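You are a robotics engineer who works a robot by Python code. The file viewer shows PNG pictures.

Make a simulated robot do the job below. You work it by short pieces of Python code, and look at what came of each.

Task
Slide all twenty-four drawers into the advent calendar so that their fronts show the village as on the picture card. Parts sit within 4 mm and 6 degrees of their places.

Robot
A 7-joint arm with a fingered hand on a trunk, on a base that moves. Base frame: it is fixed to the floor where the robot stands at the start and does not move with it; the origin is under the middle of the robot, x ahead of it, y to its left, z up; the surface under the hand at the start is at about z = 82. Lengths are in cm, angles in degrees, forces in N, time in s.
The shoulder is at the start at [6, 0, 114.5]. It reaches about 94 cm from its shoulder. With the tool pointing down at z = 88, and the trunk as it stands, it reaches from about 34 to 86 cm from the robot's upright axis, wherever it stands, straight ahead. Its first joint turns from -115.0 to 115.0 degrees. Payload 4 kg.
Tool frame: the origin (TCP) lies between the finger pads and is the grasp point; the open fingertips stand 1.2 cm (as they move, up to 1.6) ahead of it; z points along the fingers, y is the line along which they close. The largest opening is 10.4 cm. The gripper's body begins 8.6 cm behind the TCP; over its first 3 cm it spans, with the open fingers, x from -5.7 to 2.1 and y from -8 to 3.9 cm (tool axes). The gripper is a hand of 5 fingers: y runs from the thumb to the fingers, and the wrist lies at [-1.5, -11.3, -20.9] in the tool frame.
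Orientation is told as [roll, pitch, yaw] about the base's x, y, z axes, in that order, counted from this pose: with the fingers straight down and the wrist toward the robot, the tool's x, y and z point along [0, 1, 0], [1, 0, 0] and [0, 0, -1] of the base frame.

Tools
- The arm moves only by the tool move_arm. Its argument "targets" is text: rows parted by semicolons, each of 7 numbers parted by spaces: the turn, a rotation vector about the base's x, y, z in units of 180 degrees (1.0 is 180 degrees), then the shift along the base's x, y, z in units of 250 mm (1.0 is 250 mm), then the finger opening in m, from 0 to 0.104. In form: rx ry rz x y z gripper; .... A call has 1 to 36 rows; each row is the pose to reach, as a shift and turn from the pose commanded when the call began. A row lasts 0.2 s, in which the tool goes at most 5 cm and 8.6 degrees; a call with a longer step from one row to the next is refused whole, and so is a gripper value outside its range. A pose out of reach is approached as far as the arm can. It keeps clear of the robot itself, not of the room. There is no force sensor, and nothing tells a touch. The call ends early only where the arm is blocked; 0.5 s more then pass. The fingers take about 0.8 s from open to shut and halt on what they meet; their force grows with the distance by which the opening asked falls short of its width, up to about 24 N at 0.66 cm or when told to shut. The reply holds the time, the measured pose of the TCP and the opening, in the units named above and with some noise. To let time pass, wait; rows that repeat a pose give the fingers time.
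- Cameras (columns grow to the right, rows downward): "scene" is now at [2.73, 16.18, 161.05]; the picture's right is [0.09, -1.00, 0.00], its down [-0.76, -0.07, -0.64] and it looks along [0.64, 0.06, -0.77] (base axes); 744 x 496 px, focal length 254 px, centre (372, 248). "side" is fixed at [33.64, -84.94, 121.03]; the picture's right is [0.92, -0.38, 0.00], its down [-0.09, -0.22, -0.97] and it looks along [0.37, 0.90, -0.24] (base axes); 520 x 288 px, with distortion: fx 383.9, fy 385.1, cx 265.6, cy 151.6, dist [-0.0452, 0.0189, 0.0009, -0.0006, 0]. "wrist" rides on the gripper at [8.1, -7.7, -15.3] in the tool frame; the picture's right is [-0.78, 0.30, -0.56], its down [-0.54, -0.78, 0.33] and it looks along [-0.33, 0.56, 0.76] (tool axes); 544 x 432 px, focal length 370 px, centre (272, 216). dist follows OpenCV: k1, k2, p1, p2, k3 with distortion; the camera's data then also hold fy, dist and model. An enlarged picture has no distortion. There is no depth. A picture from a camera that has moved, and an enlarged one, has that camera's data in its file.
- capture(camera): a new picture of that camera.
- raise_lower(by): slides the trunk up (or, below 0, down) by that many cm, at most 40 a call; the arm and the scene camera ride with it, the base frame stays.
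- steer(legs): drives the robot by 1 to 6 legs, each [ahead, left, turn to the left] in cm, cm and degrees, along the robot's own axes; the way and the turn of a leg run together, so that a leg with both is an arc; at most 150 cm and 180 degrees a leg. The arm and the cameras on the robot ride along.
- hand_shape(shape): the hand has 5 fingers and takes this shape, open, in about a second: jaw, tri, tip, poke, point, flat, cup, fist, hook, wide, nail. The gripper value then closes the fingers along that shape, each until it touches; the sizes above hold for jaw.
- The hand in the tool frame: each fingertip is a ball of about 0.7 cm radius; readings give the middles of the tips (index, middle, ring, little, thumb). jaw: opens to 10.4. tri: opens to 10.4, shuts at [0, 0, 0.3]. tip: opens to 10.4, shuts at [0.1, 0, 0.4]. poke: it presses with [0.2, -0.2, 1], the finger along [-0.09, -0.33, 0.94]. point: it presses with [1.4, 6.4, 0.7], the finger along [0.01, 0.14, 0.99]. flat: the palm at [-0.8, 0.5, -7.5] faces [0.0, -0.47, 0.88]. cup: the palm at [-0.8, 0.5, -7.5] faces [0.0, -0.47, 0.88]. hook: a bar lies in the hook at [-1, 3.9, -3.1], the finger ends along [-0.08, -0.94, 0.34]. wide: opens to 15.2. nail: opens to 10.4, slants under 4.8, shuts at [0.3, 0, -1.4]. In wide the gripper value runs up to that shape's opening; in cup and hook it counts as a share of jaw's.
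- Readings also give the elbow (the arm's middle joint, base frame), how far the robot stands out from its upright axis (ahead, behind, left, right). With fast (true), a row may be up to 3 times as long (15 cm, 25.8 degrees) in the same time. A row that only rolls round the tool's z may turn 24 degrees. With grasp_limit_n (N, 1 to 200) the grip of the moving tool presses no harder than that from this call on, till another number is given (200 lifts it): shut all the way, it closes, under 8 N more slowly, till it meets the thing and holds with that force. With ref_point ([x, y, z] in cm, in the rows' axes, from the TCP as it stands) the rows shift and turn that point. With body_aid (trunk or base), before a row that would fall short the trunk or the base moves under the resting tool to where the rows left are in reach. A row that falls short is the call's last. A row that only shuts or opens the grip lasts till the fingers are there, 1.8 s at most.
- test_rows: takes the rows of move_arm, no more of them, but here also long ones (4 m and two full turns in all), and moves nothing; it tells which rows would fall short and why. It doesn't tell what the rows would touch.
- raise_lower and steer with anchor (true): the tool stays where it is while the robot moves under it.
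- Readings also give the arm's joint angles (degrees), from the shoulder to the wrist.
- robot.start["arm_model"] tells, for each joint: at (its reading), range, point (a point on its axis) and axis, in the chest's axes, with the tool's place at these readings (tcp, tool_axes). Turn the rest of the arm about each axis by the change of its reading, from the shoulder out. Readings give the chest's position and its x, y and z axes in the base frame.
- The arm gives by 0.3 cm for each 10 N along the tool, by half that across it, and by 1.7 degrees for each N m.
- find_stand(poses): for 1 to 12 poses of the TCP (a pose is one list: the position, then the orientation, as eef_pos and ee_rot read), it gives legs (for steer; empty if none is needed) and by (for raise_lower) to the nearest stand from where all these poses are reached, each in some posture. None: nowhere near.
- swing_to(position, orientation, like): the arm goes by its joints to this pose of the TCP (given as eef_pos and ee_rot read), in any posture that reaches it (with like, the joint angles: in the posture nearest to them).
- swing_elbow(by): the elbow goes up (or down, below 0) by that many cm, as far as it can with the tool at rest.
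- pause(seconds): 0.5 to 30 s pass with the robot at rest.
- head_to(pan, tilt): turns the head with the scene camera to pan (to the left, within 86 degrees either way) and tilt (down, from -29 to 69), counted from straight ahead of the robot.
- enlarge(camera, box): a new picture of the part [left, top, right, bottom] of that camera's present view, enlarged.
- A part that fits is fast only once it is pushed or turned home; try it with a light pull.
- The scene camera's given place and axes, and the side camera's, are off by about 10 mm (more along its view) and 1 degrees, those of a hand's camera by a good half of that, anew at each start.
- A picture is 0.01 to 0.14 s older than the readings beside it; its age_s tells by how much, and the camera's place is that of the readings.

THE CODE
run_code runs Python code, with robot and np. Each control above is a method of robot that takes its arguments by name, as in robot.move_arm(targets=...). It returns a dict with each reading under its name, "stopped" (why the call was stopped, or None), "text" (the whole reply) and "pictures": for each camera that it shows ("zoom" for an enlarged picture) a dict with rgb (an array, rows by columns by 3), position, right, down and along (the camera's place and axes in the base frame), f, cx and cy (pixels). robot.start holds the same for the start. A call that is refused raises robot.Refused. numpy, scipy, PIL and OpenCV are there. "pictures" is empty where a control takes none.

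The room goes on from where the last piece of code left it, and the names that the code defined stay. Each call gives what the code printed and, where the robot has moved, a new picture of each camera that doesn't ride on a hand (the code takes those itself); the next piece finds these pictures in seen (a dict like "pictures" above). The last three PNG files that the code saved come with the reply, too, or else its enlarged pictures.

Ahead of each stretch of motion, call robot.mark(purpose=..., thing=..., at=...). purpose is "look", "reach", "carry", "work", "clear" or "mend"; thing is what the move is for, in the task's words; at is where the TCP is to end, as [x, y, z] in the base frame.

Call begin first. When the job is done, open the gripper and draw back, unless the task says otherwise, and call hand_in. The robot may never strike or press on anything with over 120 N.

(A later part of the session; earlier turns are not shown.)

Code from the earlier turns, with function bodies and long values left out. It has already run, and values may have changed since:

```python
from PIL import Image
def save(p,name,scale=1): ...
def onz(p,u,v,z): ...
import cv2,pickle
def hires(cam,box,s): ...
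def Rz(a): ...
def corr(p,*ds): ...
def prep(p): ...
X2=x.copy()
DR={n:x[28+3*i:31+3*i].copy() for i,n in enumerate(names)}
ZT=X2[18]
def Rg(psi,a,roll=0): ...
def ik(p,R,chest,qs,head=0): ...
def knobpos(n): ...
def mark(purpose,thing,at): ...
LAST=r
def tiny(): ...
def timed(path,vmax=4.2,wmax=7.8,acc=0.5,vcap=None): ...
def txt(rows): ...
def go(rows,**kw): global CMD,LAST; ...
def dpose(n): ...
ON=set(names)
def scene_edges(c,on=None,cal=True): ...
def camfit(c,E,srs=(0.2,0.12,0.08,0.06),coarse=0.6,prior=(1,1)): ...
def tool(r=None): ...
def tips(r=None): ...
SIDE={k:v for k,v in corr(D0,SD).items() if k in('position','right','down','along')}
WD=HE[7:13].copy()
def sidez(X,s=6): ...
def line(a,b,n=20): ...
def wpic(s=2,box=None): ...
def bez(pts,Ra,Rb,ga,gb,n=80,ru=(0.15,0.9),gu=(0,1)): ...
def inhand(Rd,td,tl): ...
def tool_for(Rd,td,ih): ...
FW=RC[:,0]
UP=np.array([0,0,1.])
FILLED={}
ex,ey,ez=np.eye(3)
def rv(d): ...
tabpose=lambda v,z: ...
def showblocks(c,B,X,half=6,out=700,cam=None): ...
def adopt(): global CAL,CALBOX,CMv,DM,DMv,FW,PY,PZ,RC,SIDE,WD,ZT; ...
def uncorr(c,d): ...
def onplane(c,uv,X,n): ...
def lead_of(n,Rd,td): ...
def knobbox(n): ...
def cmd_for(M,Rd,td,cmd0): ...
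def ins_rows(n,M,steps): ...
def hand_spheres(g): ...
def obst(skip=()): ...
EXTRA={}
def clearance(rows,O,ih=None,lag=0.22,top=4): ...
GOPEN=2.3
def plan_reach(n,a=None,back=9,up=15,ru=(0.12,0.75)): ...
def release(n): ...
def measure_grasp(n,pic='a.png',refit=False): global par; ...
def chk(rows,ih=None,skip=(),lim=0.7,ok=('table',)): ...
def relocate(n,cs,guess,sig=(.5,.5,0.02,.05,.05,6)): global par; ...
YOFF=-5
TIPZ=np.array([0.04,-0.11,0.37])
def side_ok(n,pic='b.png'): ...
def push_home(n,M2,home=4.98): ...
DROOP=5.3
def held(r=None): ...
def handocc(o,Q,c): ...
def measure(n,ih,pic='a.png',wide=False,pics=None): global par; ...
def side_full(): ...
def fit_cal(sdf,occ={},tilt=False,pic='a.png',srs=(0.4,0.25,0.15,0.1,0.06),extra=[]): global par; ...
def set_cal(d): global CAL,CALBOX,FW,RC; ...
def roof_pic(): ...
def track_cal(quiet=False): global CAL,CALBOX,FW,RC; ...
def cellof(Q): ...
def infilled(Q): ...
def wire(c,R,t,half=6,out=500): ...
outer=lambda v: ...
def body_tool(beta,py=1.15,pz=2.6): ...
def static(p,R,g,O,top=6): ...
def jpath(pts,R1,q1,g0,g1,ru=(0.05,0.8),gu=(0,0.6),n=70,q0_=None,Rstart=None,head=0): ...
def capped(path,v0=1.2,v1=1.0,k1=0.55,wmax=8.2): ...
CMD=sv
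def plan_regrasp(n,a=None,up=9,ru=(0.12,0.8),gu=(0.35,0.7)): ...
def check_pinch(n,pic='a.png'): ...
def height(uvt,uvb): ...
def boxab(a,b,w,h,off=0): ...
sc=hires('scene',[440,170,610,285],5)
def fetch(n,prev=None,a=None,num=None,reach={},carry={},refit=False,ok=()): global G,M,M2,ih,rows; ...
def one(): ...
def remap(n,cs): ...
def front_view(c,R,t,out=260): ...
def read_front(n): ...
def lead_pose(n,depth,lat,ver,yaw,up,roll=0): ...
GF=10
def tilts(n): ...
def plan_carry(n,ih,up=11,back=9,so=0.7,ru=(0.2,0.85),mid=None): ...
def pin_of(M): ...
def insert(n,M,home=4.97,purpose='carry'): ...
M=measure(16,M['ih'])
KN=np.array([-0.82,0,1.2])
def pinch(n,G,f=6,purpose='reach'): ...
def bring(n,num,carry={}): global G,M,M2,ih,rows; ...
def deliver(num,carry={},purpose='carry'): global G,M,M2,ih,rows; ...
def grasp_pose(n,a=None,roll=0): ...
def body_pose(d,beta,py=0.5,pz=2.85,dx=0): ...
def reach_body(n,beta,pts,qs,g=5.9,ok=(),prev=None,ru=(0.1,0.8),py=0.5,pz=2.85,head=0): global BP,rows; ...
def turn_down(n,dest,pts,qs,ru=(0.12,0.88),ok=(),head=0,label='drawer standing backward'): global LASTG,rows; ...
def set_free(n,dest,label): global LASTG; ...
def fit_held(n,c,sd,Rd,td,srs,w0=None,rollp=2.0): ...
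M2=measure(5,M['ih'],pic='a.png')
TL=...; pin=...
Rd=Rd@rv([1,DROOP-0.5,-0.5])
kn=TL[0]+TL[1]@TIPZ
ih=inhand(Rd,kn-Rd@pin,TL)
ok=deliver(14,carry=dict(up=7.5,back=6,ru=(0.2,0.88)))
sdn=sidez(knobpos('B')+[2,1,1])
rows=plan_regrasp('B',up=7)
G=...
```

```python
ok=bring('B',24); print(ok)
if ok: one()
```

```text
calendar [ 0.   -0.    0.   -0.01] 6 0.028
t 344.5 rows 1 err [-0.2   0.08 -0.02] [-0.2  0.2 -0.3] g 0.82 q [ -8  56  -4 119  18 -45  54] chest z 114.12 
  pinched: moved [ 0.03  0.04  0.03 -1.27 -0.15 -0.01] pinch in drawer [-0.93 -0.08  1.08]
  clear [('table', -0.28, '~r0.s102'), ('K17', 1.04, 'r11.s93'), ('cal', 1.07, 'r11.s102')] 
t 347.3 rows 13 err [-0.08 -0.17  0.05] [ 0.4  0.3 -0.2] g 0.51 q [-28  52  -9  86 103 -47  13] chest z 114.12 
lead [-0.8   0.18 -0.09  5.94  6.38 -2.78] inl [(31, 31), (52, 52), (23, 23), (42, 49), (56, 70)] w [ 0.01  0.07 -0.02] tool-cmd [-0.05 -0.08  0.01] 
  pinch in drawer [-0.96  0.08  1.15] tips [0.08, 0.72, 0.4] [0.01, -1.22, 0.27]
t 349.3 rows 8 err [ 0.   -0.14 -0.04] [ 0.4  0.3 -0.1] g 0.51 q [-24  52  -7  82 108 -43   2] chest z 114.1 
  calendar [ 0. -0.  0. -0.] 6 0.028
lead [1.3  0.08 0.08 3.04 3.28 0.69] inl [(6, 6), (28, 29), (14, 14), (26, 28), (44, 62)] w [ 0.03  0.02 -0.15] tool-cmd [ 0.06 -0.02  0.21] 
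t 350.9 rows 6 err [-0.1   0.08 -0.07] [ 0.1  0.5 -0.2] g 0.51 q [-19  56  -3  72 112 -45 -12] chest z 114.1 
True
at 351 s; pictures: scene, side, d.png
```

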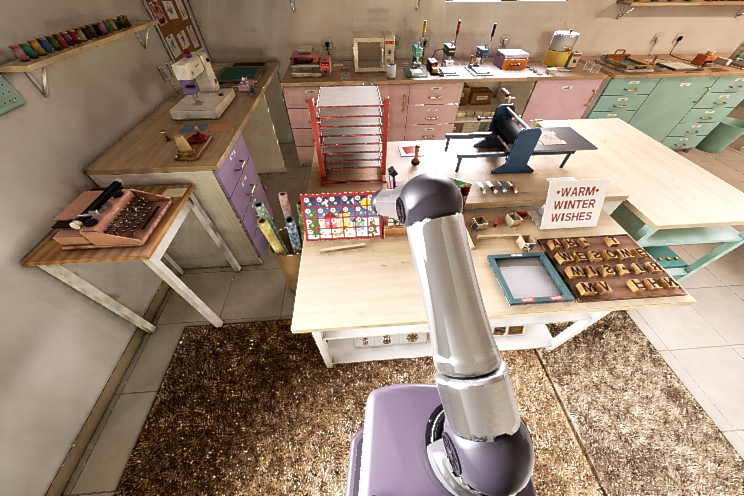

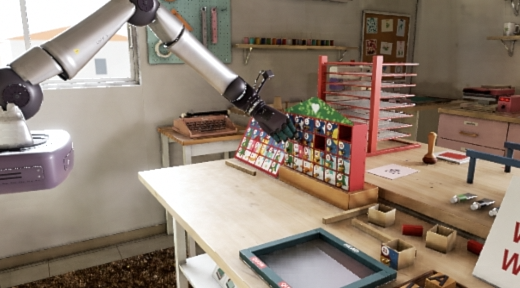

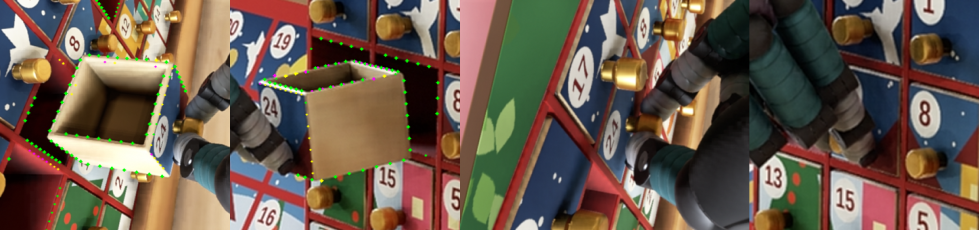

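```python
sdr=hires('side',[355,150,520,288],3); sdr.update(SIDE); save(sdr,'a.png')
# scene camera pose from the far drawers
SC=corr(sc,X2[:6]); prep(SC); SC['cam']='scene'
E=scene_edges(SC,on={'21','E','F'},cal=False); SC2,d,m,n_,H=camfit(SC,E,coarse=1.0,prior=(.3,.5)); print(d,m,n_)
for nm,uv in [('sign BL',(492,309)),('sign BR',(770,296)),('sign foot back',(428,220))]: print(nm,onz(SC2,*uv,ZT).round(1))
print('tray',onz(SC2,476,358,ZT+2).round(1),onz(SC2,615,574,ZT+2).round(1),'red2',onz(SC2,380,226,ZT+2).round(1),onz(SC2,430,226,ZT+2).round(1))
for a in(52,58,64): print(a,static(*grasp_pose('21',a),GOPEN,obst(),5))
```

```text
[-0.005 -0.069 -0.41   0.118  0.067  0.07 ] 0.02162059535141178 211
sign BL [ 94.2 -42.2  82. ]
sign BR [ 97.8 -67.2  82. ]
sign foot back [105.7 -40.3  82. ]
tray [ 86.1 -37.2  84. ] [ 65.4 -40.   84. ] red2 [102.1 -34.   84. ] [102.5 -38.6  84. ]
52 [('frame', -0.33, 55), ('d21', 0.04, 12), ('table', 0.45, 0), ('k21', 0.49, 12), ('stick2', 7.27, 12)]
58 [('d21', 0.04, 12), ('frame', 0.39, 55), ('table', 0.45, 0), ('k21', 0.49, 12), ('stick2', 7.27, 12)]
64 [('d21', 0.03, 12), ('table', 0.46, 0), ('k21', 0.49, 12), ('frame', 0.65, 2), ('stick2', 7.27, 12)]
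at 351 s; pictures: a.png
```

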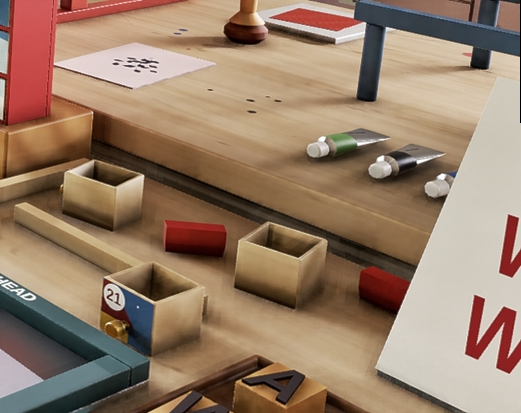

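```python
EXTRA.update(sign=boxab([94.2,-41.5],[97.8,-67],13,20,6),tray=boxab([65,-39.5],[86.3,-36.8],30,2.2,-15),letters=boxab([65,-42],[85,-39],28,4.5,-14),red2=boxab([102,-33.3],[102.5,-39],2.4,2.3),back=boxab([103,0],[109,-40],30,4,15))
pe,Re=tool_for(*lead_pose(21,4.9,.05,.04,0,0),inhand(rv([0,4.5,0]),-rv([0,4.5,0])@KN,(-Rg(YOFF,62)@TIPZ,Rg(YOFF,62)))); print(static(pe,Re,2.3,obst(),5))
ok=fetch('21',24,a=62,refit=True,ok=('frame',),reach=dict(back=11,up=16),carry=dict(up=12,back=13,mid=np.array([74,-18,99.]))); print(ok)
if ok: one()
```

```text
[('cal', -0.02, 12), ('K19', 0.54, 6), ('K1', 0.56, 18), ('K7', 0.99, 3), ('K8', 1.23, 15)]
  clear [('d21', 0.04, 'r16.s12'), ('cal', 0.23, '~r0.s12'), ('table', 0.45, 'r16.s0'), ('k21', 0.48, '~r17.s0'), ('frame', 0.61, 'r16.s2'), ('K8', 0.99, '~r0.s3'), ('tray', 1.17, 'r16.s3')] 
t 352.3 rows 1 err [-0.05  0.08  0.1 ] [ 0.   0.4 -0.2] g 2.58 q [-19  56  -3  72 112 -45 -12] chest z 114.1 
t 356.9 rows 18 err [-0.11 -0.01  0.  ] [ 0.4  0.2 -0.2] g 2.57 q [ 30  75   2  53 115 -22 -58] chest z 114.2 
pinch-knob [-0.11 -0.14 -0.11] inl 53/53 dmap [-0.01  0.06 -0.37] w [-0.06  0.09  0.19 -0.    0.01  0.04] tool-cmd [-0.1  -0.09 -0.11]
  calendar [ 0.   -0.    0.   -0.01] 6 0.027
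t 358.7 rows 1 err [-0.12 -0.01  0.02] [ 0.4  0.2 -0.2] g 0.84 q [ 30  75   2  53 115 -22 -58] chest z 114.2 
  pinched: moved [-0.02 -0.18  0.05 -0.96 -0.14  1.08] pinch in drawer [-0.93 -0.    1.07]
  clear [('table', -0.28, '~r0.s102'), ('frame', 0.69, '~r0.s2'), ('K20', 1.05, '~r18.s93'), ('cal', 1.07, 'r15.s102'), ('tray', 1.32, '~r0.s43')] 
PATH?
False
at 359 s; pictures: scene, side, c.png
```

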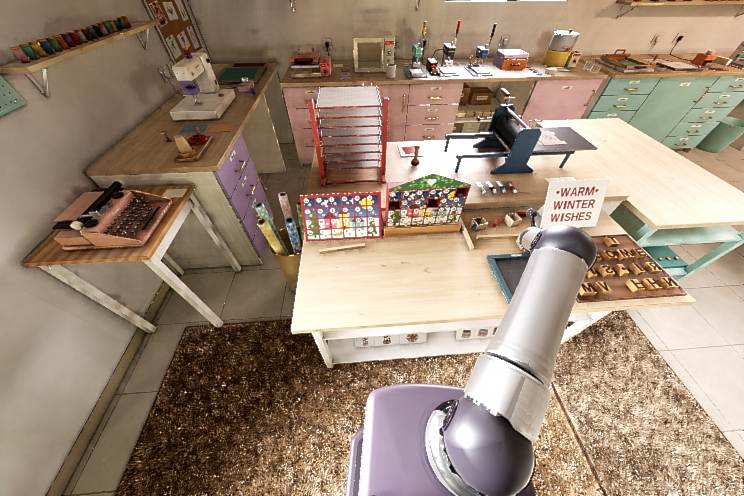

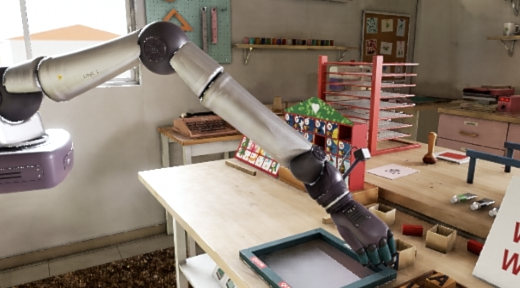

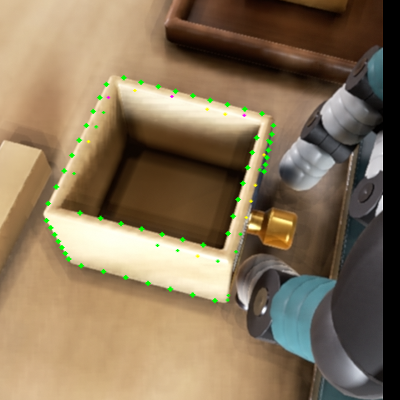

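```python
OKC=('table','plinth','frame')
def deliver(num,carry={},purpose='carry'):
    global G,M,M2,ih,rows
    rows=plan_carry(num,ih,**carry)
    if not chk(rows,ih,ok=OKC): print('PATH?'); return False
    mark(purpose,'drawer %s'%num,rows[-1][0]); r=go(rows,grasp_limit_n=GF)
    if r['stopped'] or not held(): print('NOT HELD'); return False
    M=measure(num,ih,wide=True); L=lead_of(num,M['Rd'],M['td']); print('  pinch in drawer',pin_of(M),'tips',r['fingertips'][0],r['fingertips'][4])
    if abs(L[0]+.7)>.55 or abs(L[1]-.2)>.8 or abs(L[2]-.2)>.9 or abs(L[5])>8: print('ODD POSE'); return False
    ok,M2=insert(num,M,purpose=purpose); return ok
ok=deliver(21,carry=dict(up=12,back=13,mid=np.array([74,-18,99.]))); print(ok)
if ok: one()
```

```text
clear [('table', -0.28, '~r0.s102'), ('frame', 0.69, '~r0.s2'), ('K20', 1.05, '~r18.s93'), ('cal', 1.07, 'r15.s102'), ('tray', 1.32, '~r0.s43')] 
t 363.3 rows 17 err [-0.2   0.14 -0.01] [ 0.   0.1 -0.3] g 0.68 q [-14  51  -6  83 111 -43  -8] chest z 114.11 
lead [-0.79  0.22 -0.08  7.86  7.06 -3.87] inl [(22, 22), (52, 53), (20, 20), (37, 45), (52, 60)] w [-0.05 -0.05  0.07] tool-cmd [-0.13  0.12 -0.02] 
  pinch in drawer [-0.98  0.06  1.12] tips [0.09, 0.9, 0.38] [-0.02, -1.17, 0.27]
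t 365.3 rows 8 err [-0.07 -0.15  0.09] [ 0.3  0.4 -0.4] g 0.68 q [ -7  51   0  77 118 -41 -25] chest z 114.09 
  calendar [ 0. -0.  0. -0.] 6 0.028
lead [1.12 0.1  0.02 0.95 2.61 0.27] inl [(9, 9), (25, 32), (10, 10), (17, 18), (36, 51)] w [ 0.13 -0.02 -0.27] tool-cmd [-0.   -0.07  0.24] POOR FIT
NOT IN AS PLANNED
False
at 365 s; pictures: scene, side, a.png, c.png
```

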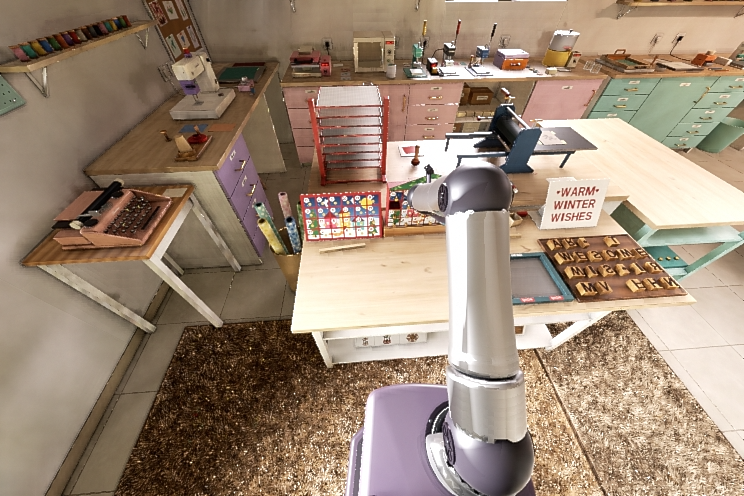

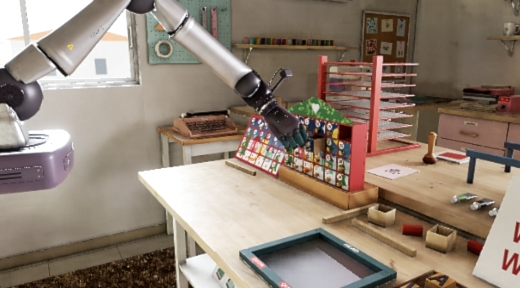

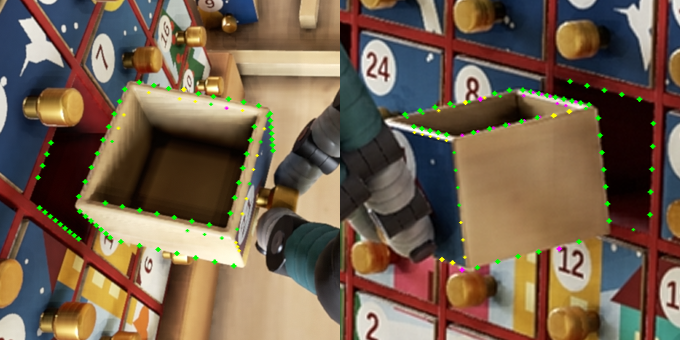

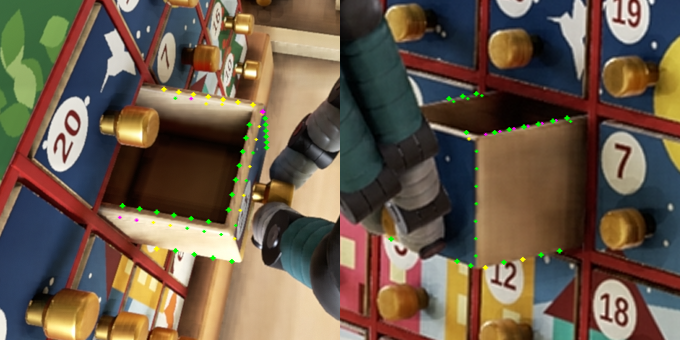

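```python
def blend(n,M2,k=0.5):
    L=lead_of(n,M2['Rd'],M2['td']); Lp=np.array([1.05,0.04,0.03,2.6,2.6,0.2]); Rd,td=lead_pose(n,*(k*L+(1-k)*Lp))
    return dict(M2,Rd=Rd,td=td,TL=(CMD[0].copy(),CMD[1].copy()))
print(push_home(21,blend(21,M2))); one()
```

```text
t 366.8 rows 6 err [-0.24 -0.04  0.12] [ 0.1  0.2 -0.3] g 0.68 q [ -5  56   4  65 122 -46 -36] chest z 114.09 
True
at 367 s; pictures: scene, side, d.png
```

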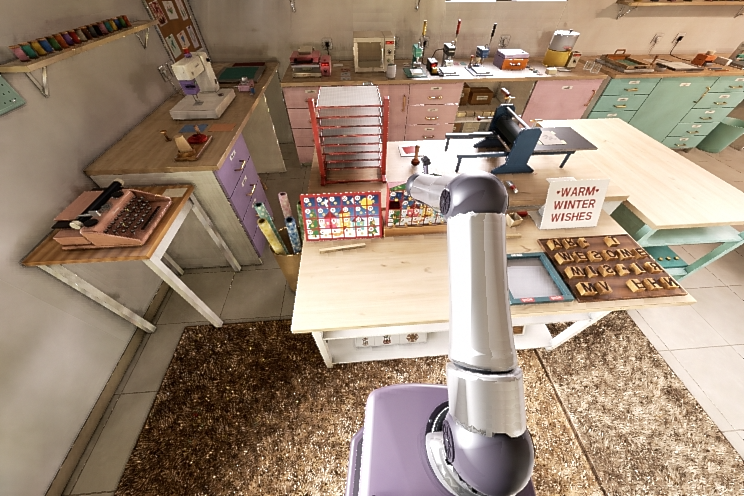

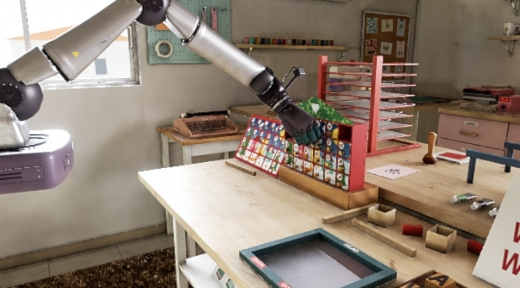

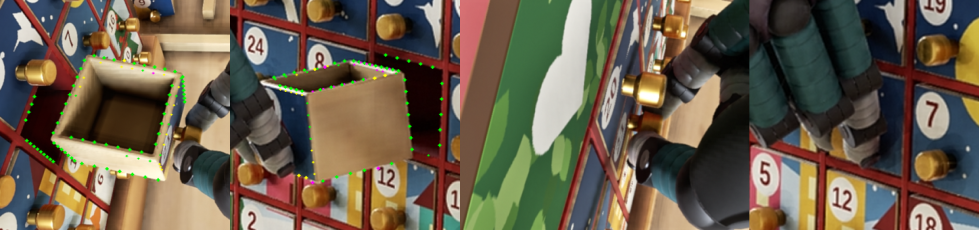

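```python
SG=1
def body_tool(beta,py=0.5,pz=2.85):
    b=np.radians(beta); z=-np.array([0,SG*np.cos(b),np.sin(b)]); y=-SG*ex; return np.stack([np.cross(y,z),y,z],1),np.array([2.42,SG*py,pz])
sdn=hires('side',[360,195,465,258],6); sdn.update(SIDE)
for n in('E','F'): remap(n,[sdn])
SG=-1; ch=np.array(LAST['chest position'])
for beta in(45,52,60):
    p,R=body_pose(DR['E'],beta,0.6); q,e=ik(p,R,ch,np.array([10,70,0,55,100,-20,-30.])); print(beta,q.round(0),round(e,2),static(p,R,5.9,obst(),6))
p,R=body_pose(np.array([66,-1,-25.]),50); print(ik(p,R,ch,np.array([0,60,0,110,0,-40,40.]))[0].round(0)); tiny()
```

```text
E [-0.01  0.   -0.16] 51 55 1
F [ 0.    0.   -0.01] 53 54 1
45 [18. 77.  2. 51. 64. -9. -1.] 0.01 [('kE', 0.37, 12), ('dE', 0.48, 12), ('stick2', 0.65, 55), ('red', 1.33, 1), ('table', 2.09, 0), ('stick1', 2.25, 12)]
52 [ 17.  77.   1.  47. 112. -13. -53.] 0.0 [('kE', 0.38, 12), ('dE', 0.48, 12), ('red', 1.35, 1), ('stick2', 1.5, 55), ('table', 2.09, 0), ('stick1', 2.26, 12)]
60 [ 16.  79.   3.  41. 132. -23. -78.] 0.0 [('kE', 0.38, 12), ('dE', 0.48, 12), ('cal', 0.91, 76), ('red', 1.36, 1), ('table', 2.09, 0), ('stick1', 2.26, 12)]
[ 28.  55.  -0. 104. -59. -39.  77.]
at 367 s; pictures: t.png
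```

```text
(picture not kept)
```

```python
BP=(52,0.6,2.85); p,R=body_pose(DR['E'],*BP); p0=CMD[0]; z=R[:,2]
rows=capped(bez([p0,p0-FW*12,np.array([76,-20,100.]),p-z*9+[0,-1.5,2],p-z*3+UP*1,p],CMD[1],R,2.0,5.9,ru=(0.1,0.7),gu=(0.25,0.7))); print(len(rows))
if chk(rows,ok=('cal','dE','kE','K19','K1')):
    mark('clear','drawer 21',CMD[0]); go([(*CMD,2.0)]); FILLED[21]=True
    mark('reach','drawer 9',p); r=go(rows); e=(tips()[[0,4]]-dpose('E')[1])@dpose('E')[0]; print(e); c=wpic(2,[0,60,400,432])
    Image.fromarray(np.hstack([wire(corr(c,WD),*dpose('E'),7,340),wire(sidez(CMD[0],5),*dpose('E'),6,340)])).save('a.png')
```

```text
14
  clear [('cal', 0.0, '~r0.s12'), ('kE', 0.38, 'r12.s12'), ('dE', 0.45, 'r11.s12'), ('K1', 0.77, '~r0.s18'), ('K19', 0.83, '~r0.s7'), ('K7', 0.88, '~r0.s3'), ('red', 1.35, 'r12.s1')] 
t 368.2 rows 1 err [-0.2  -0.05  0.1 ] [ 0.1  0.1 -0.3] g 2.04 q [ -5  56   4  65 122 -46 -36] chest z 114.09 
t 372.0 rows 14 err [ 0.06 -0.12 -0.02] [ 0.1  0.3 -0.1] g 5.71 q [ 19  79   6  47 105 -14 -49] chest z 114.06 
[[ 6.329 -0.545  2.799]
 [-1.091 -0.696  2.867]]
at 372 s; pictures: scene, side, a.png
```

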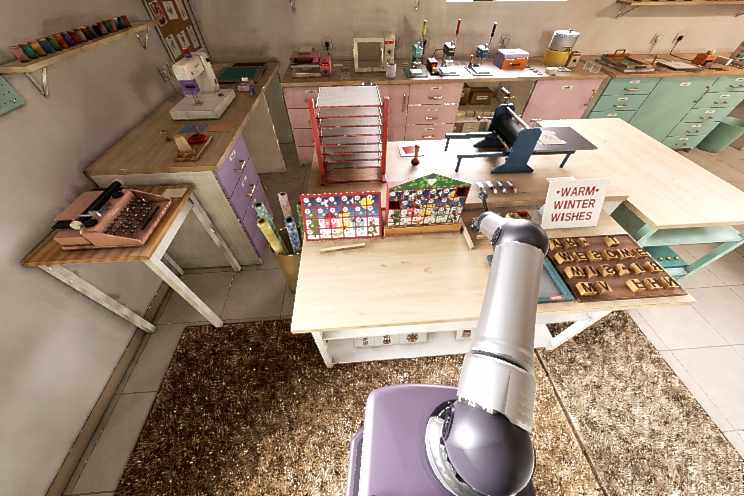

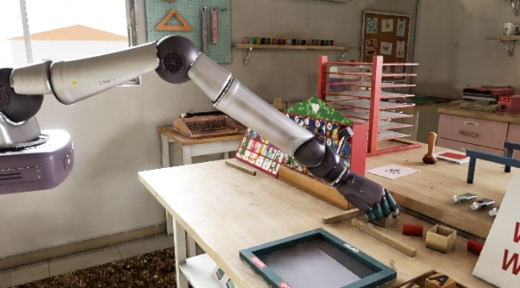

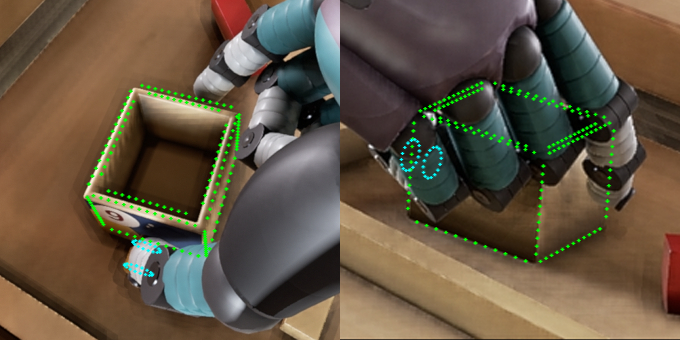

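```python
mark('reach','drawer 9',CMD[0]); r=go([(*CMD,0)],grasp_limit_n=6); f=np.array(r['fingertips']); print(f[[0,4]])
dest=[69,-2,-35.]
if 5.4<f[0,1]-f[4,1]<6.5:
    ihb=inhand(*dpose('E'),body_pose(DR['E'],*BP)); ON.discard('E'); p,R=body_pose(np.array(dest),*BP); p=p-UP*0.03; p0=CMD[0]
    rows=capped(bez([p0,p0+UP*5-FW*1,p0+UP*5-FW*14,p+UP*6+[2,-6,0],p+UP*3,p],CMD[1],R,0,0,ru=(0.15,0.85)),v1=0.6,k1=0.6); print(len(rows))
    if chk(rows,ihb):
        mark('carry','drawer 9',p); r=go(rows,grasp_limit_n=10)
        if not r['stopped']: set_free('E',dest,'drawer 9')
```

```text
t 373.4 rows 1 err [ 0.05 -0.11 -0.02] [ 0.1  0.3 -0.1] g 4.38 q [ 19  79   6  47 105 -14 -49] chest z 114.06 
[[ 0.04  2.92  0.35]
 [-0.04 -3.    0.27]]
12
  clear [('table', -0.03, 'r10.s84'), ('stick2', 0.89, '~r2.s90')] 
t 376.9 rows 12 err [-0.28  0.    0.02] [-0.2  0.5 -0.2] g 4.23 q [-10  68 -43 103 139  56 -75] chest z 114.07 
t 378.3 rows 1 err [-0.26 -0.02  0.02] [-0.2  0.5 -0.2] g 6.33 q [-10  68 -43 103 139  56 -75] chest z 114.07 
E [ 68.836  -2.15  -34.287] [array([-0.05,  0.08,  0.06, -0.01, -0.  , -0.02]), array([ 0.,  0., -0., -0.,  0.,  0.])]
at 378 s; pictures: scene, side, a.png
```

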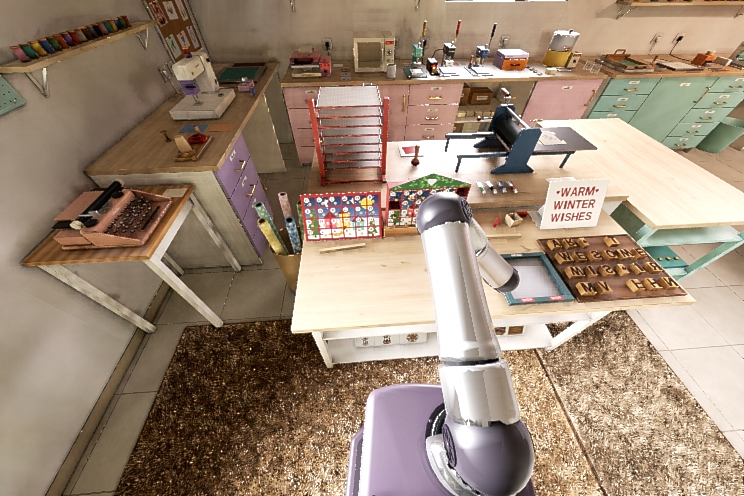

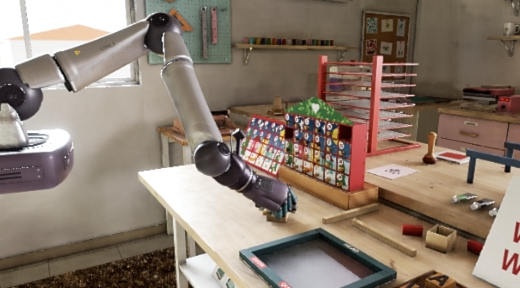

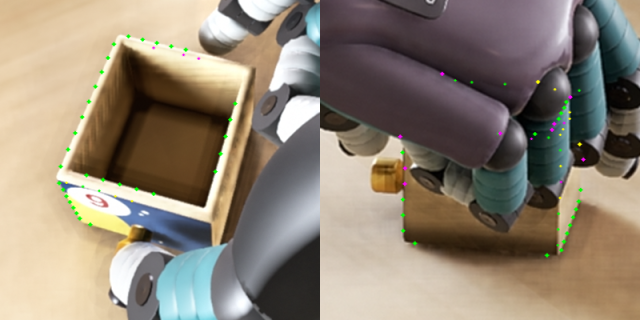

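```python
ZB=0.03
p,R=grasp_pose('E'); ch=np.array(LAST['chest position']); q1,e=ik(p,R,ch,np.array([-15,65,0,90,120,-65,20.])); print(q1.round(0)); D=Rz(DR['E'][2]); p0=CMD[0]
rows=capped(jpath([p0,p0+UP*5-CMD[1][:,2]*1.5,p+D@[-1.5,0,8],p+D@[-2.5,0,4.2],p],R,q1,6.2,GOPEN,ru=(0.12,0.8),gu=(0.35,0.7))); print(len(rows))
if chk(rows,ok=('table','dE','kE')):
    mark('reach','drawer 9',p); r=go(rows); G=measure_grasp('E',pic=None,refit=True)
    if np.linalg.norm(G['e'])<0.45 and not r['stopped']:
        ok=bring('E',9); print(ok)
        if ok: one()
```

```text
[ -9.  63.  -0.  85. 120. -62.  16.]
19
  clear [('dE', 0.04, 'r17.s12'), ('kE', 0.38, '~r0.s12'), ('table', 0.48, 'r17.s0')] 
t 382.5 rows 19 err [-0.14  0.1  -0.1 ] [ 0.1 -0.1 -0.1] g 2.0 q [-22  66 -19  85 138 -52   8] chest z 114.05 
pinch-knob [-0.11 -0.12 -0.09] inl 43/43 dmap [ 0.08  0.11 -0.87] w [ 0.13  0.    0.06  0.02 -0.01 -0.04] tool-cmd [-0.06  0.09 -0.12]
  calendar [ 0.   -0.    0.   -0.01] 6 0.028
t 383.9 rows 1 err [-0.13  0.12 -0.1 ] [ 0.1 -0.1 -0.1] g 0.66 q [-22  66 -19  85 138 -52   8] chest z 114.05 
  pinched: moved [ 0.   -0.   -0.   -1.42  0.36  0.99] pinch in drawer [-0.9   0.03  1.04]
  clear [('table', -0.28, '~r0.s102'), ('cal', 1.07, 'r11.s102'), ('roof0', 1.37, 'r11.s94')] 
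t 387.5 rows 13 err [ 0.   -0.01  0.06] [ 0.3  0.2 -0.4] g 0.61 q [-20  51 -30  86 108 -22   4] chest z 114.02 
lead [-0.69  0.1   0.38  6.53  7.96  1.95] inl [(18, 18), (52, 52), (6, 6), (45, 48), (20, 26)] w [-0.06 -0.04  0.11] tool-cmd [ 0.08 -0.01  0.05] 
  pinch in drawer [-0.98  0.09  1.  ] tips [0.09, 0.9, 0.34] [-0.1, -1.17, 0.24]
t 389.8 rows 8 err [-0.03  0.11  0.03] [ 0.3  0.1 -0. ] g 0.61 q [-14  51 -23  81 113 -25 -13] chest z 114.02 
  calendar [ 0.01 -0.02  0.   -0.12] 3 0.02
lead [ 1.11 -0.12  0.05  2.84  2.66  1.07] inl [(0, 0), (31, 31), (0, 0), (22, 24), (9, 15)] w [-0.04 -0.    0.08] tool-cmd [0.07 0.15 0.04] 
NOT IN AS PLANNED
False
at 390 s; pictures: scene, side, a.png, c.png
```

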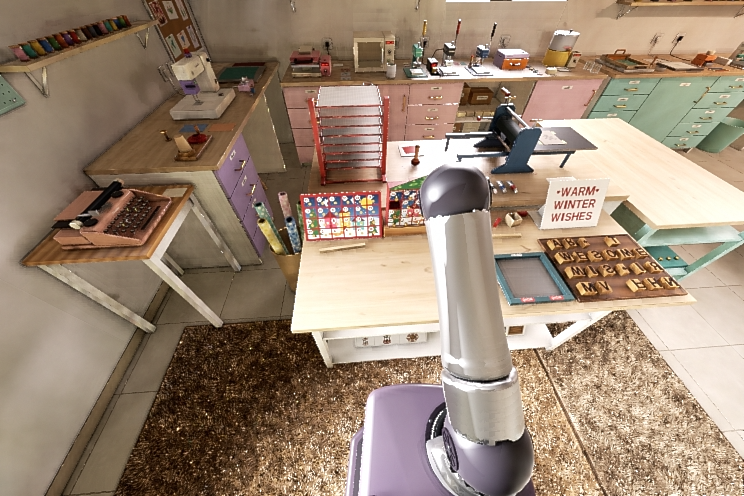

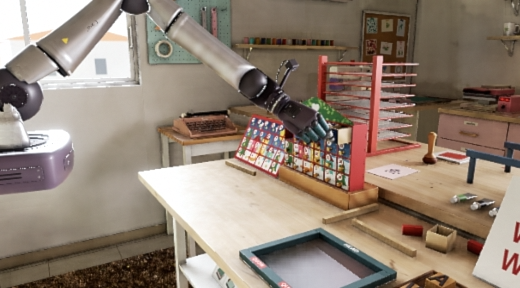

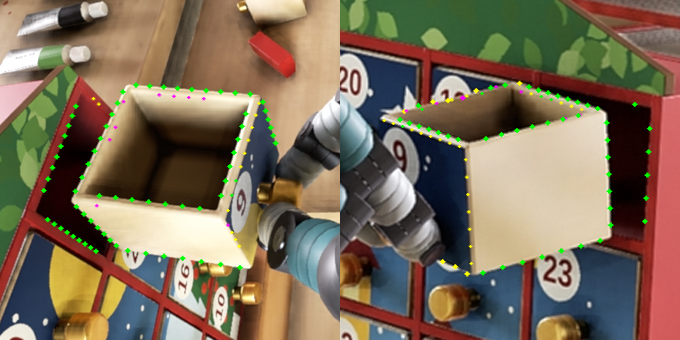

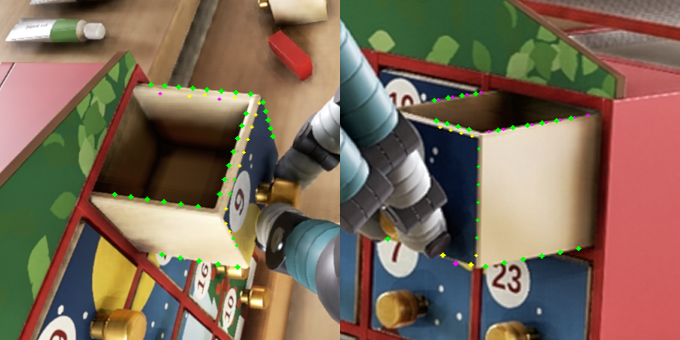

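```python
print(push_home(9,blend(9,M2,0.35))); one()
```

```text
t 391.7 rows 6 err [-0.16 -0.1   0.03] [0.4 0.1 0. ] g 0.61 q [ -8  54 -16  70 120 -28 -28] chest z 114.08 
True
at 392 s; pictures: scene, side, d.png
```

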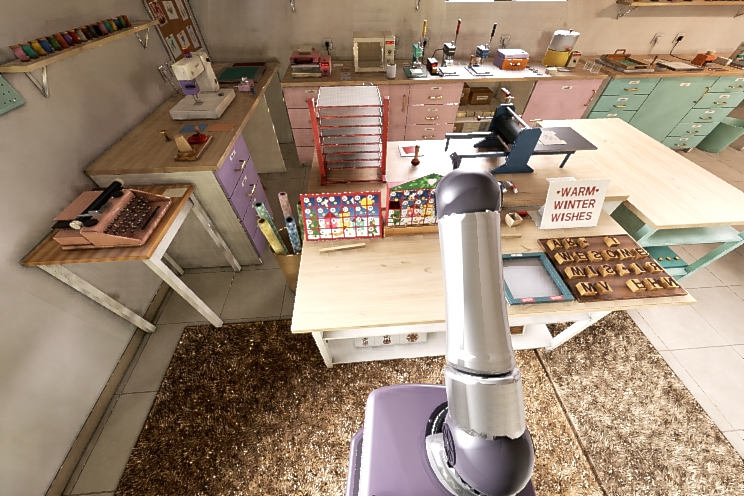

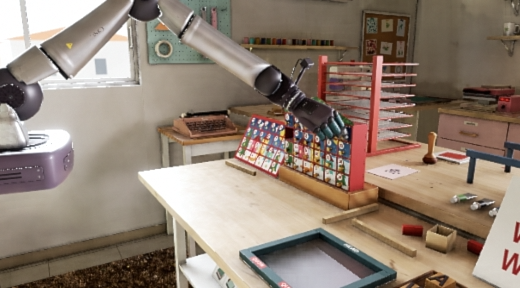

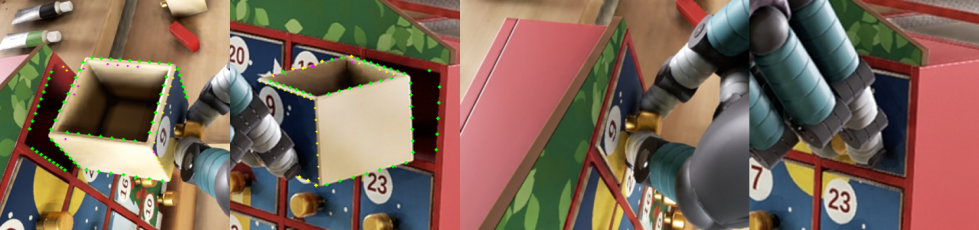

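```python
SG=1; FILLED_=dict(FILLED)
ch2=np.array(LAST['chest position'])+[6,-23,0]
for beta in(95,105,115):
    p,R=body_pose(DR['F'],beta,0,2.9); q,e=ik(p,R,ch2,np.array([10,75,0,45,0,60,0.])); print(beta,q.round(0),round(e,2),static(p,R,5.9,obst(),6))
    p,R=body_pose(np.array([64,-3,45.]),beta,0,2.9); q,e=ik(p,R,ch2,np.array([-10,60,0,80,140,-80,0.])); print('   set',q.round(0),round(e,2),static(p,R,6.2,obst(),3))
for dep in(-0.7,4.9):
    pe,Re=tool_for(*lead_pose(3,dep,.05,.04,0,0),M['ih']); print(ik(pe,Re,ch2,np.array([-40,60,0,60,110,-70,0.])))
# lower parts of the table, from the head camera
s_=hires('scene',[280,280,600,400],2); save(s_,'a.png')
```

```text
95 [ 17.  83.   2.  26.  25.  41. -54.] 0.0 [('kF', 0.35, 0), ('dF', 0.47, 12), ('table', 2.15, 0), ('stick2', 2.92, 12), ('red2', 3.3, 0), ('red', 4.49, 0)]
   set [-18.  62.   8.  70. 164. -85. -16.] 0.0 [('table', 2.15, 0), ('K19', 7.99, 76), ('K7', 8.25, 76)]
105 [ 15.  77.   2.  38.  18.  28. -53.] 0.0 [('kF', 0.36, 0), ('dF', 0.47, 12), ('table', 2.16, 0), ('stick2', 2.87, 13), ('red2', 3.29, 0), ('red', 4.49, 1)]
   set [-11.  65.  15.  66. 164. -91. -22.] 0.0 [('table', 2.16, 0), ('K20', 6.19, 75), ('K23', 6.33, 76)]
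115 [ 12.  74.   2.  46.   1.  16. -42.] 0.0 [('kF', 0.37, 0), ('dF', 0.47, 12), ('table', 2.17, 0), ('stick2', 2.79, 13), ('red2', 3.29, 0), ('red', 4.4, 1)]
   set [ -5.  70.  21.  60. 164. -97. -28.] 0.0 [('table', 2.17, 0), ('K19', 3.93, 75), ('K20', 4.45, 75)]
(array([-47.219,  63.795,   0.505,  55.464, 121.918, -75.626,  -7.155]), np.float64(0.0003059805256091122))
(array([-44.317,  73.146,   0.54 ,  36.562, 122.818, -78.497, -16.922]), np.float64(0.0011580957553120452))
at 392 s; pictures: a.png
```

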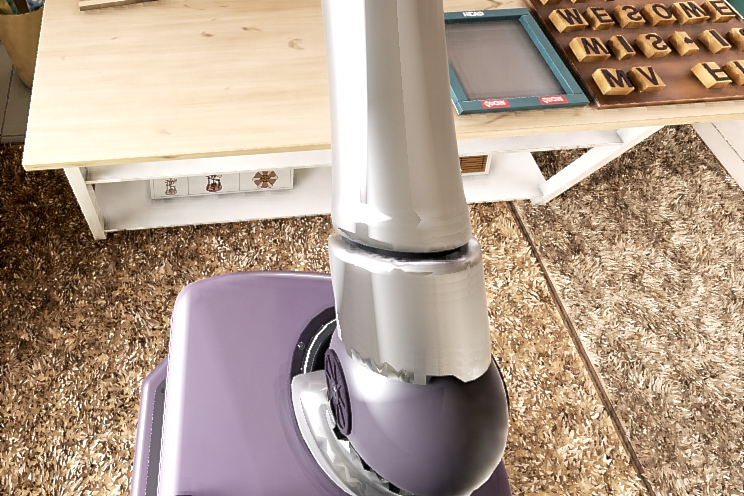

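```python
for dest in([64,6,55],[62,10,60],[66,10,60]):
    p,R=body_pose(np.array(dest,float),100,0,2.9); q,e=ik(p,R,ch2,np.array([-20,60,0,80,140,-80,0.])); DR['tmp']=np.array(dest,float); p2,R2=grasp_pose('tmp'); print(dest,q.round(0),ik(p2,R2,ch2,np.array([-20,60,0,100,20,-40,40.]))[0].round(0))
del DR['tmp']
p0=CMD[0]; pb_=p0-FW*11+UP*2; rows=timed(line((p0,CMD[1],GOPEN),(pb_,CMD[1],GOPEN)),vmax=3.5,acc=0.4)
if chk(rows,ok=('cal',)):
    release(9); mark('clear','drawer 9',pb_); go(rows)
    mark('reach','last drawer, at the far right',pb_+[6,-23,0]); r=robot.steer(legs=[[6,-23,0]]); print(r['text']); LAST=r; CMD=list(tool())
    track_cal()
    sdf2=side_full(); save(sdf2,'a.png',1.6)
```

```text
[64, 6, 55] [-25.  68.  11.  58. 164. -93. -21.] [-33.  53.   1. 124.  36. -49.  50.]
[62, 10, 60] [-30.  68.  11.  57. 164. -94. -20.] [-39.  53.   1. 124.  37. -49.  50.]
[66, 10, 60] [-30.  74.   9.  45. 164. -99. -25.] [-35.  54.   1. 119.  35. -45.  46.]
  clear [('cal', 0.06, '~r0.s12'), ('K19', 0.92, '~r0.s15')] 
t 393.1 rows 1 err [-0.14 -0.11  0.04] [0.4 0.1 0. ] g 2.37 q [ -8  54 -16  70 120 -28 -28] chest z 114.08 
t 394.8 rows 6 err [0.07 0.03 0.16] [ 0.3 -0.1 -0. ] g 2.36 q [-18  41 -30  96 105 -18  -9] chest z 114.09 
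t: 396.9
eef_pos: [83.75, -28.33, 103.74]
ee_rot: [43.2, -0.8, -86.4]
gripper_width: 2.36
shape: tip
fingertips: [[0.13, 1.92, 0.36], [-0.92, -0.47, -4.7], [-2.48, -0.62, -5.43], [-3.71, -0.9, -6.07], [-0.03, -2.0, 0.2]]
joint angles: [-18.1, 40.9, -29.5, 96.1, 105.0, -18.5, -9.4]
elbow: [43.0, -7.91, 139.48]
trunk travel left (down, up): [-71.0, 28.0]
robot x, y, heading: [14.54, -15.09, -0.2]
stands out: [70.5, 27.6, 27.6, 27.6]
chest position: [15.16, -14.73, 114.01]
chest axes: [[1.0, -0.0035, -0.0018], [0.0035, 1.0, -0.0006], [0.0018, 0.0005, 1.0]]
head pan, tilt: [5.1, 50.1]
  calendar: few patches 1
at 397 s; pictures: scene, side, a.png
```

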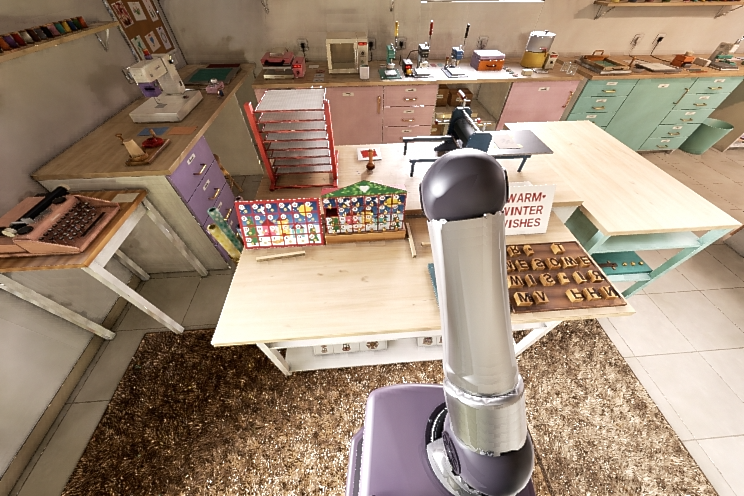

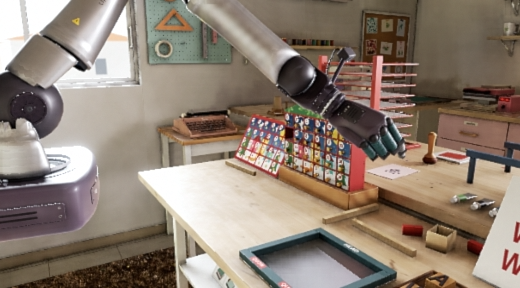

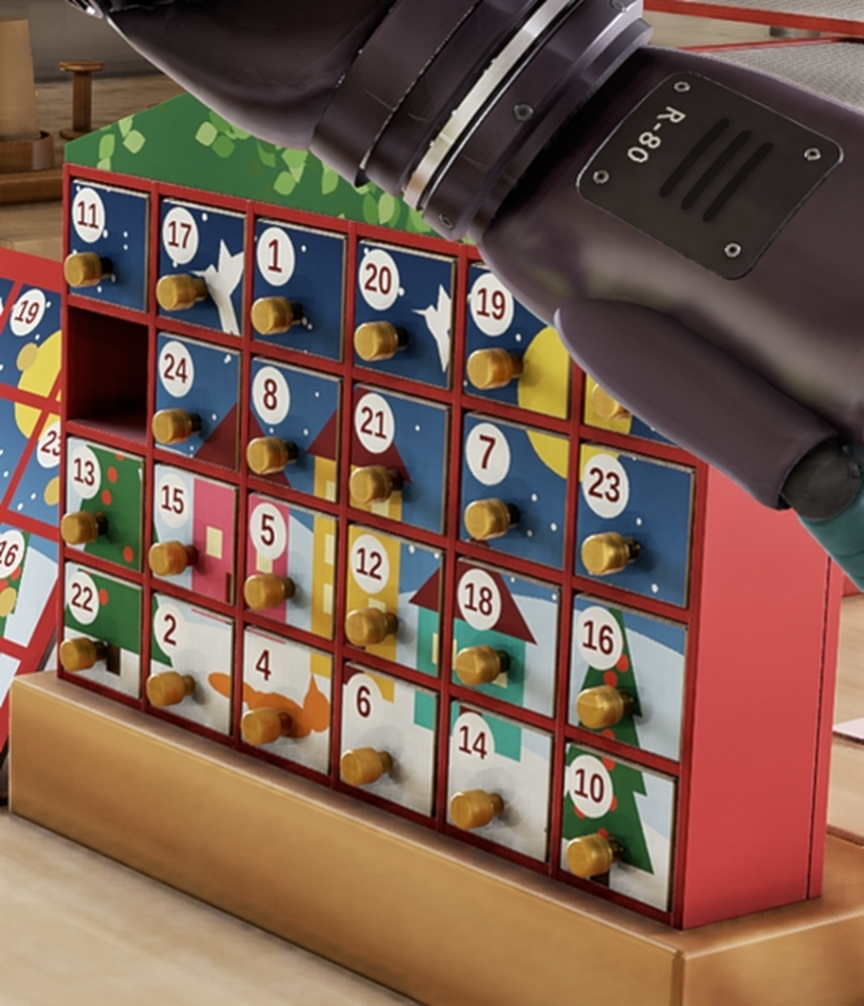

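```python
c=wpic(2,[0,0,544,432]); old=DR['F'].copy(); sdF=sidez(knobpos('F')+[-3,-1,1])
im=relocate('F',[corr(c,WD),sdF],DR['F'],sig=(.15,.15,.02,.05,.05,2)); print(DR['F']-old); Image.fromarray(cv2.resize(im,None,fx=.7,fy=.7)).save('a.png')
okF=reach_body('F',98,lambda p0,p,z:[p0,p0+[2,2,-3],p+UP*13+[-5,3,0],p-z*6,p],[17,80,2,30,22,38,-54],py=0,pz=2.9,ru=(0.0,0.75)); print(okF)
rowsF=rows; pF,RF=rows[-1][:2]; ch=np.array(LAST['chest position']); qF=ik(pF,RF,ch,np.array([17,80,2,30,22,38,-54.]))[0]
dest=[64,0,62.]; p,R=body_pose(np.array(dest),*BP); q1,e=ik(p,R,ch,np.array([-20,60,5,80,140,-80,0.])); print(q1.round(0))
ptsF=lambda p0,p:[p0,p0+UP*7,p0+UP*8+[-16,2,0],p+UP*8+[2,-10,0],p+UP*4,p]
r2=capped(jpath(ptsF(pF,p),R,q1,0,0,ru=(0.15,0.9),q0_=qF,Rstart=RF),v1=0.6,k1=0.6); print(len(r2))
print(robot.test_rows(targets=txt(rowsF[1::2]+[rowsF[-1]]+r2[1::2]))['text'][:300])
```

```text
F [  99.299  -29.854 -159.705] [array([-0.02, -0.07,  0.07,  0.08, -0.02,  0.03]), array([-0., -0.,  0.,  0., -0., -0.])]
[ 0.009  0.013 -0.028]
[ 16.  81.   0.  29.  25.  38. -55.] 0.0
21
  clear [('kF', 0.35, 'r19.s0'), ('dF', 0.42, '~r20.s0')] 
True
[-26.  62.   2.  70. 164. -84. -30.]
25
every row is in reach
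fingertips at the last pose, as now bent (base frame): [[64.3, 0.4, 84.8], [65.1, 2.5, 90.0], [63.9, 3.5, 91.0], [63.0, 4.1, 91.8], [66.0, 3.9, 84.9]]
at 397 s; pictures: scene, side, a.png
```

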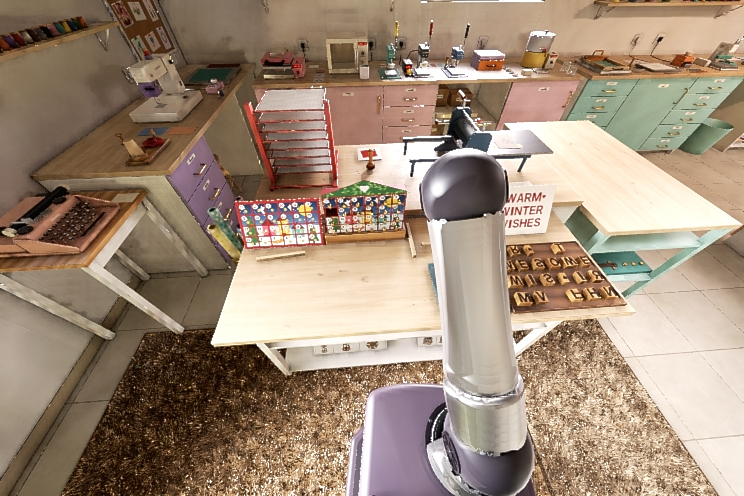

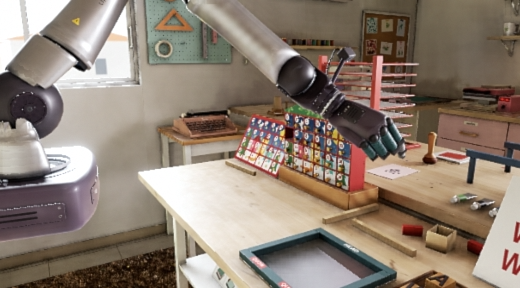

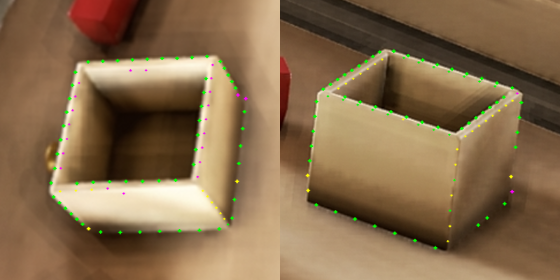

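```python
mark('reach','last drawer, at the far right',pF); r=go(rowsF); e=(tips()[[0,4]]-dpose('F')[1])@dpose('F')[0]; print(e); c=wpic(2,[0,60,400,432])
Image.fromarray(np.hstack([wire(corr(c,WD),*dpose('F'),7,340),wire(sidez(CMD[0],5),*dpose('F'),6,340)])).save('b.png'); track_cal()
```

```text
t 402.0 rows 21 err [-0.06  0.23 -0.1 ] [0.2 0.2 0.1] g 5.83 q [ 15  82  -4  29  31  38 -56] chest z 114.09 
[[-1.243 -0.263  2.719]
 [ 6.077 -0.243  2.834]]
  calendar: few patches 0
at 402 s; pictures: scene, side, b.png
```

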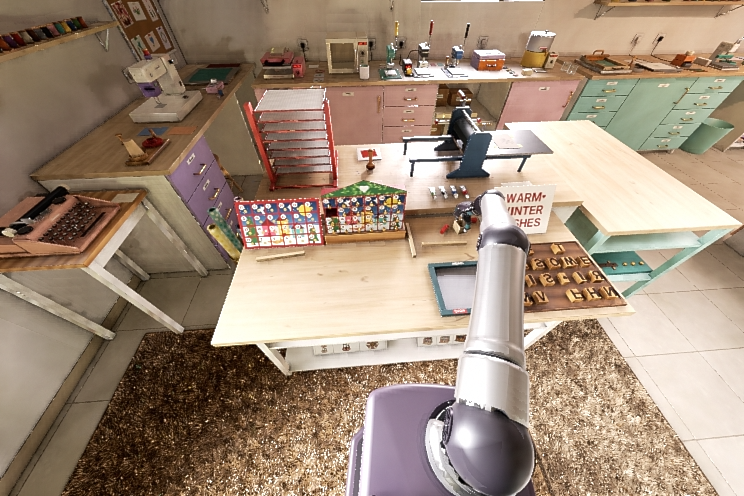

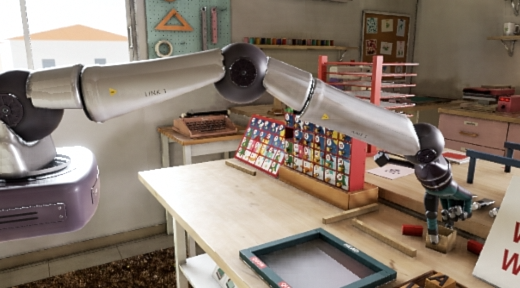

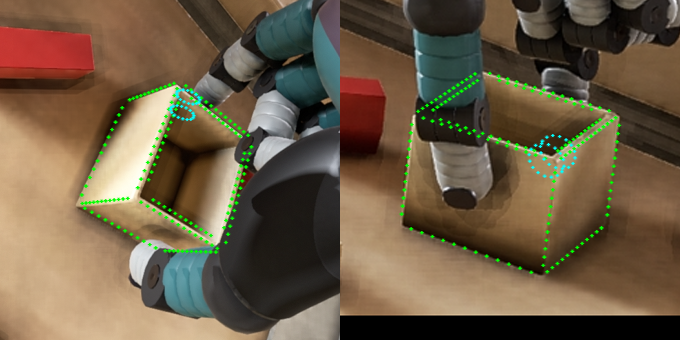

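```python
print(turn_down('F',dest,ptsF,[-26,62,2,70,160,-84,-30],ru=(0.15,0.9),label='last drawer'))
```

```text
t 403.4 rows 1 err [-0.06  0.24 -0.11] [0.2 0.2 0.1] g 4.33 q [ 15  82  -4  29  31  38 -56] chest z 114.09 
[-26.  62.   2.  70. 164. -84. -30.] 25
  clear [('table', -0.03, 'r23.s84')] 
t 409.5 rows 25 err [ 0.06 -0.04  0.11] [ 0.  -0.1  0.3] g 4.18 q [-61  88 -74  70  50  96 110] chest z 113.84 
t 410.9 rows 1 err [ 0.06 -0.04  0.1 ] [-0.  -0.1  0.4] g 6.27 q [-61  88 -74  70  50  96 110] chest z 113.84 
F [64.123  0.034 62.349] [array([ 0.04, -0.05,  0.02,  0.03,  0.07, -0.05]), array([ 0., -0.,  0.,  0.,  0.,  0.])]
True
at 411 s; pictures: scene, side, a.png
```

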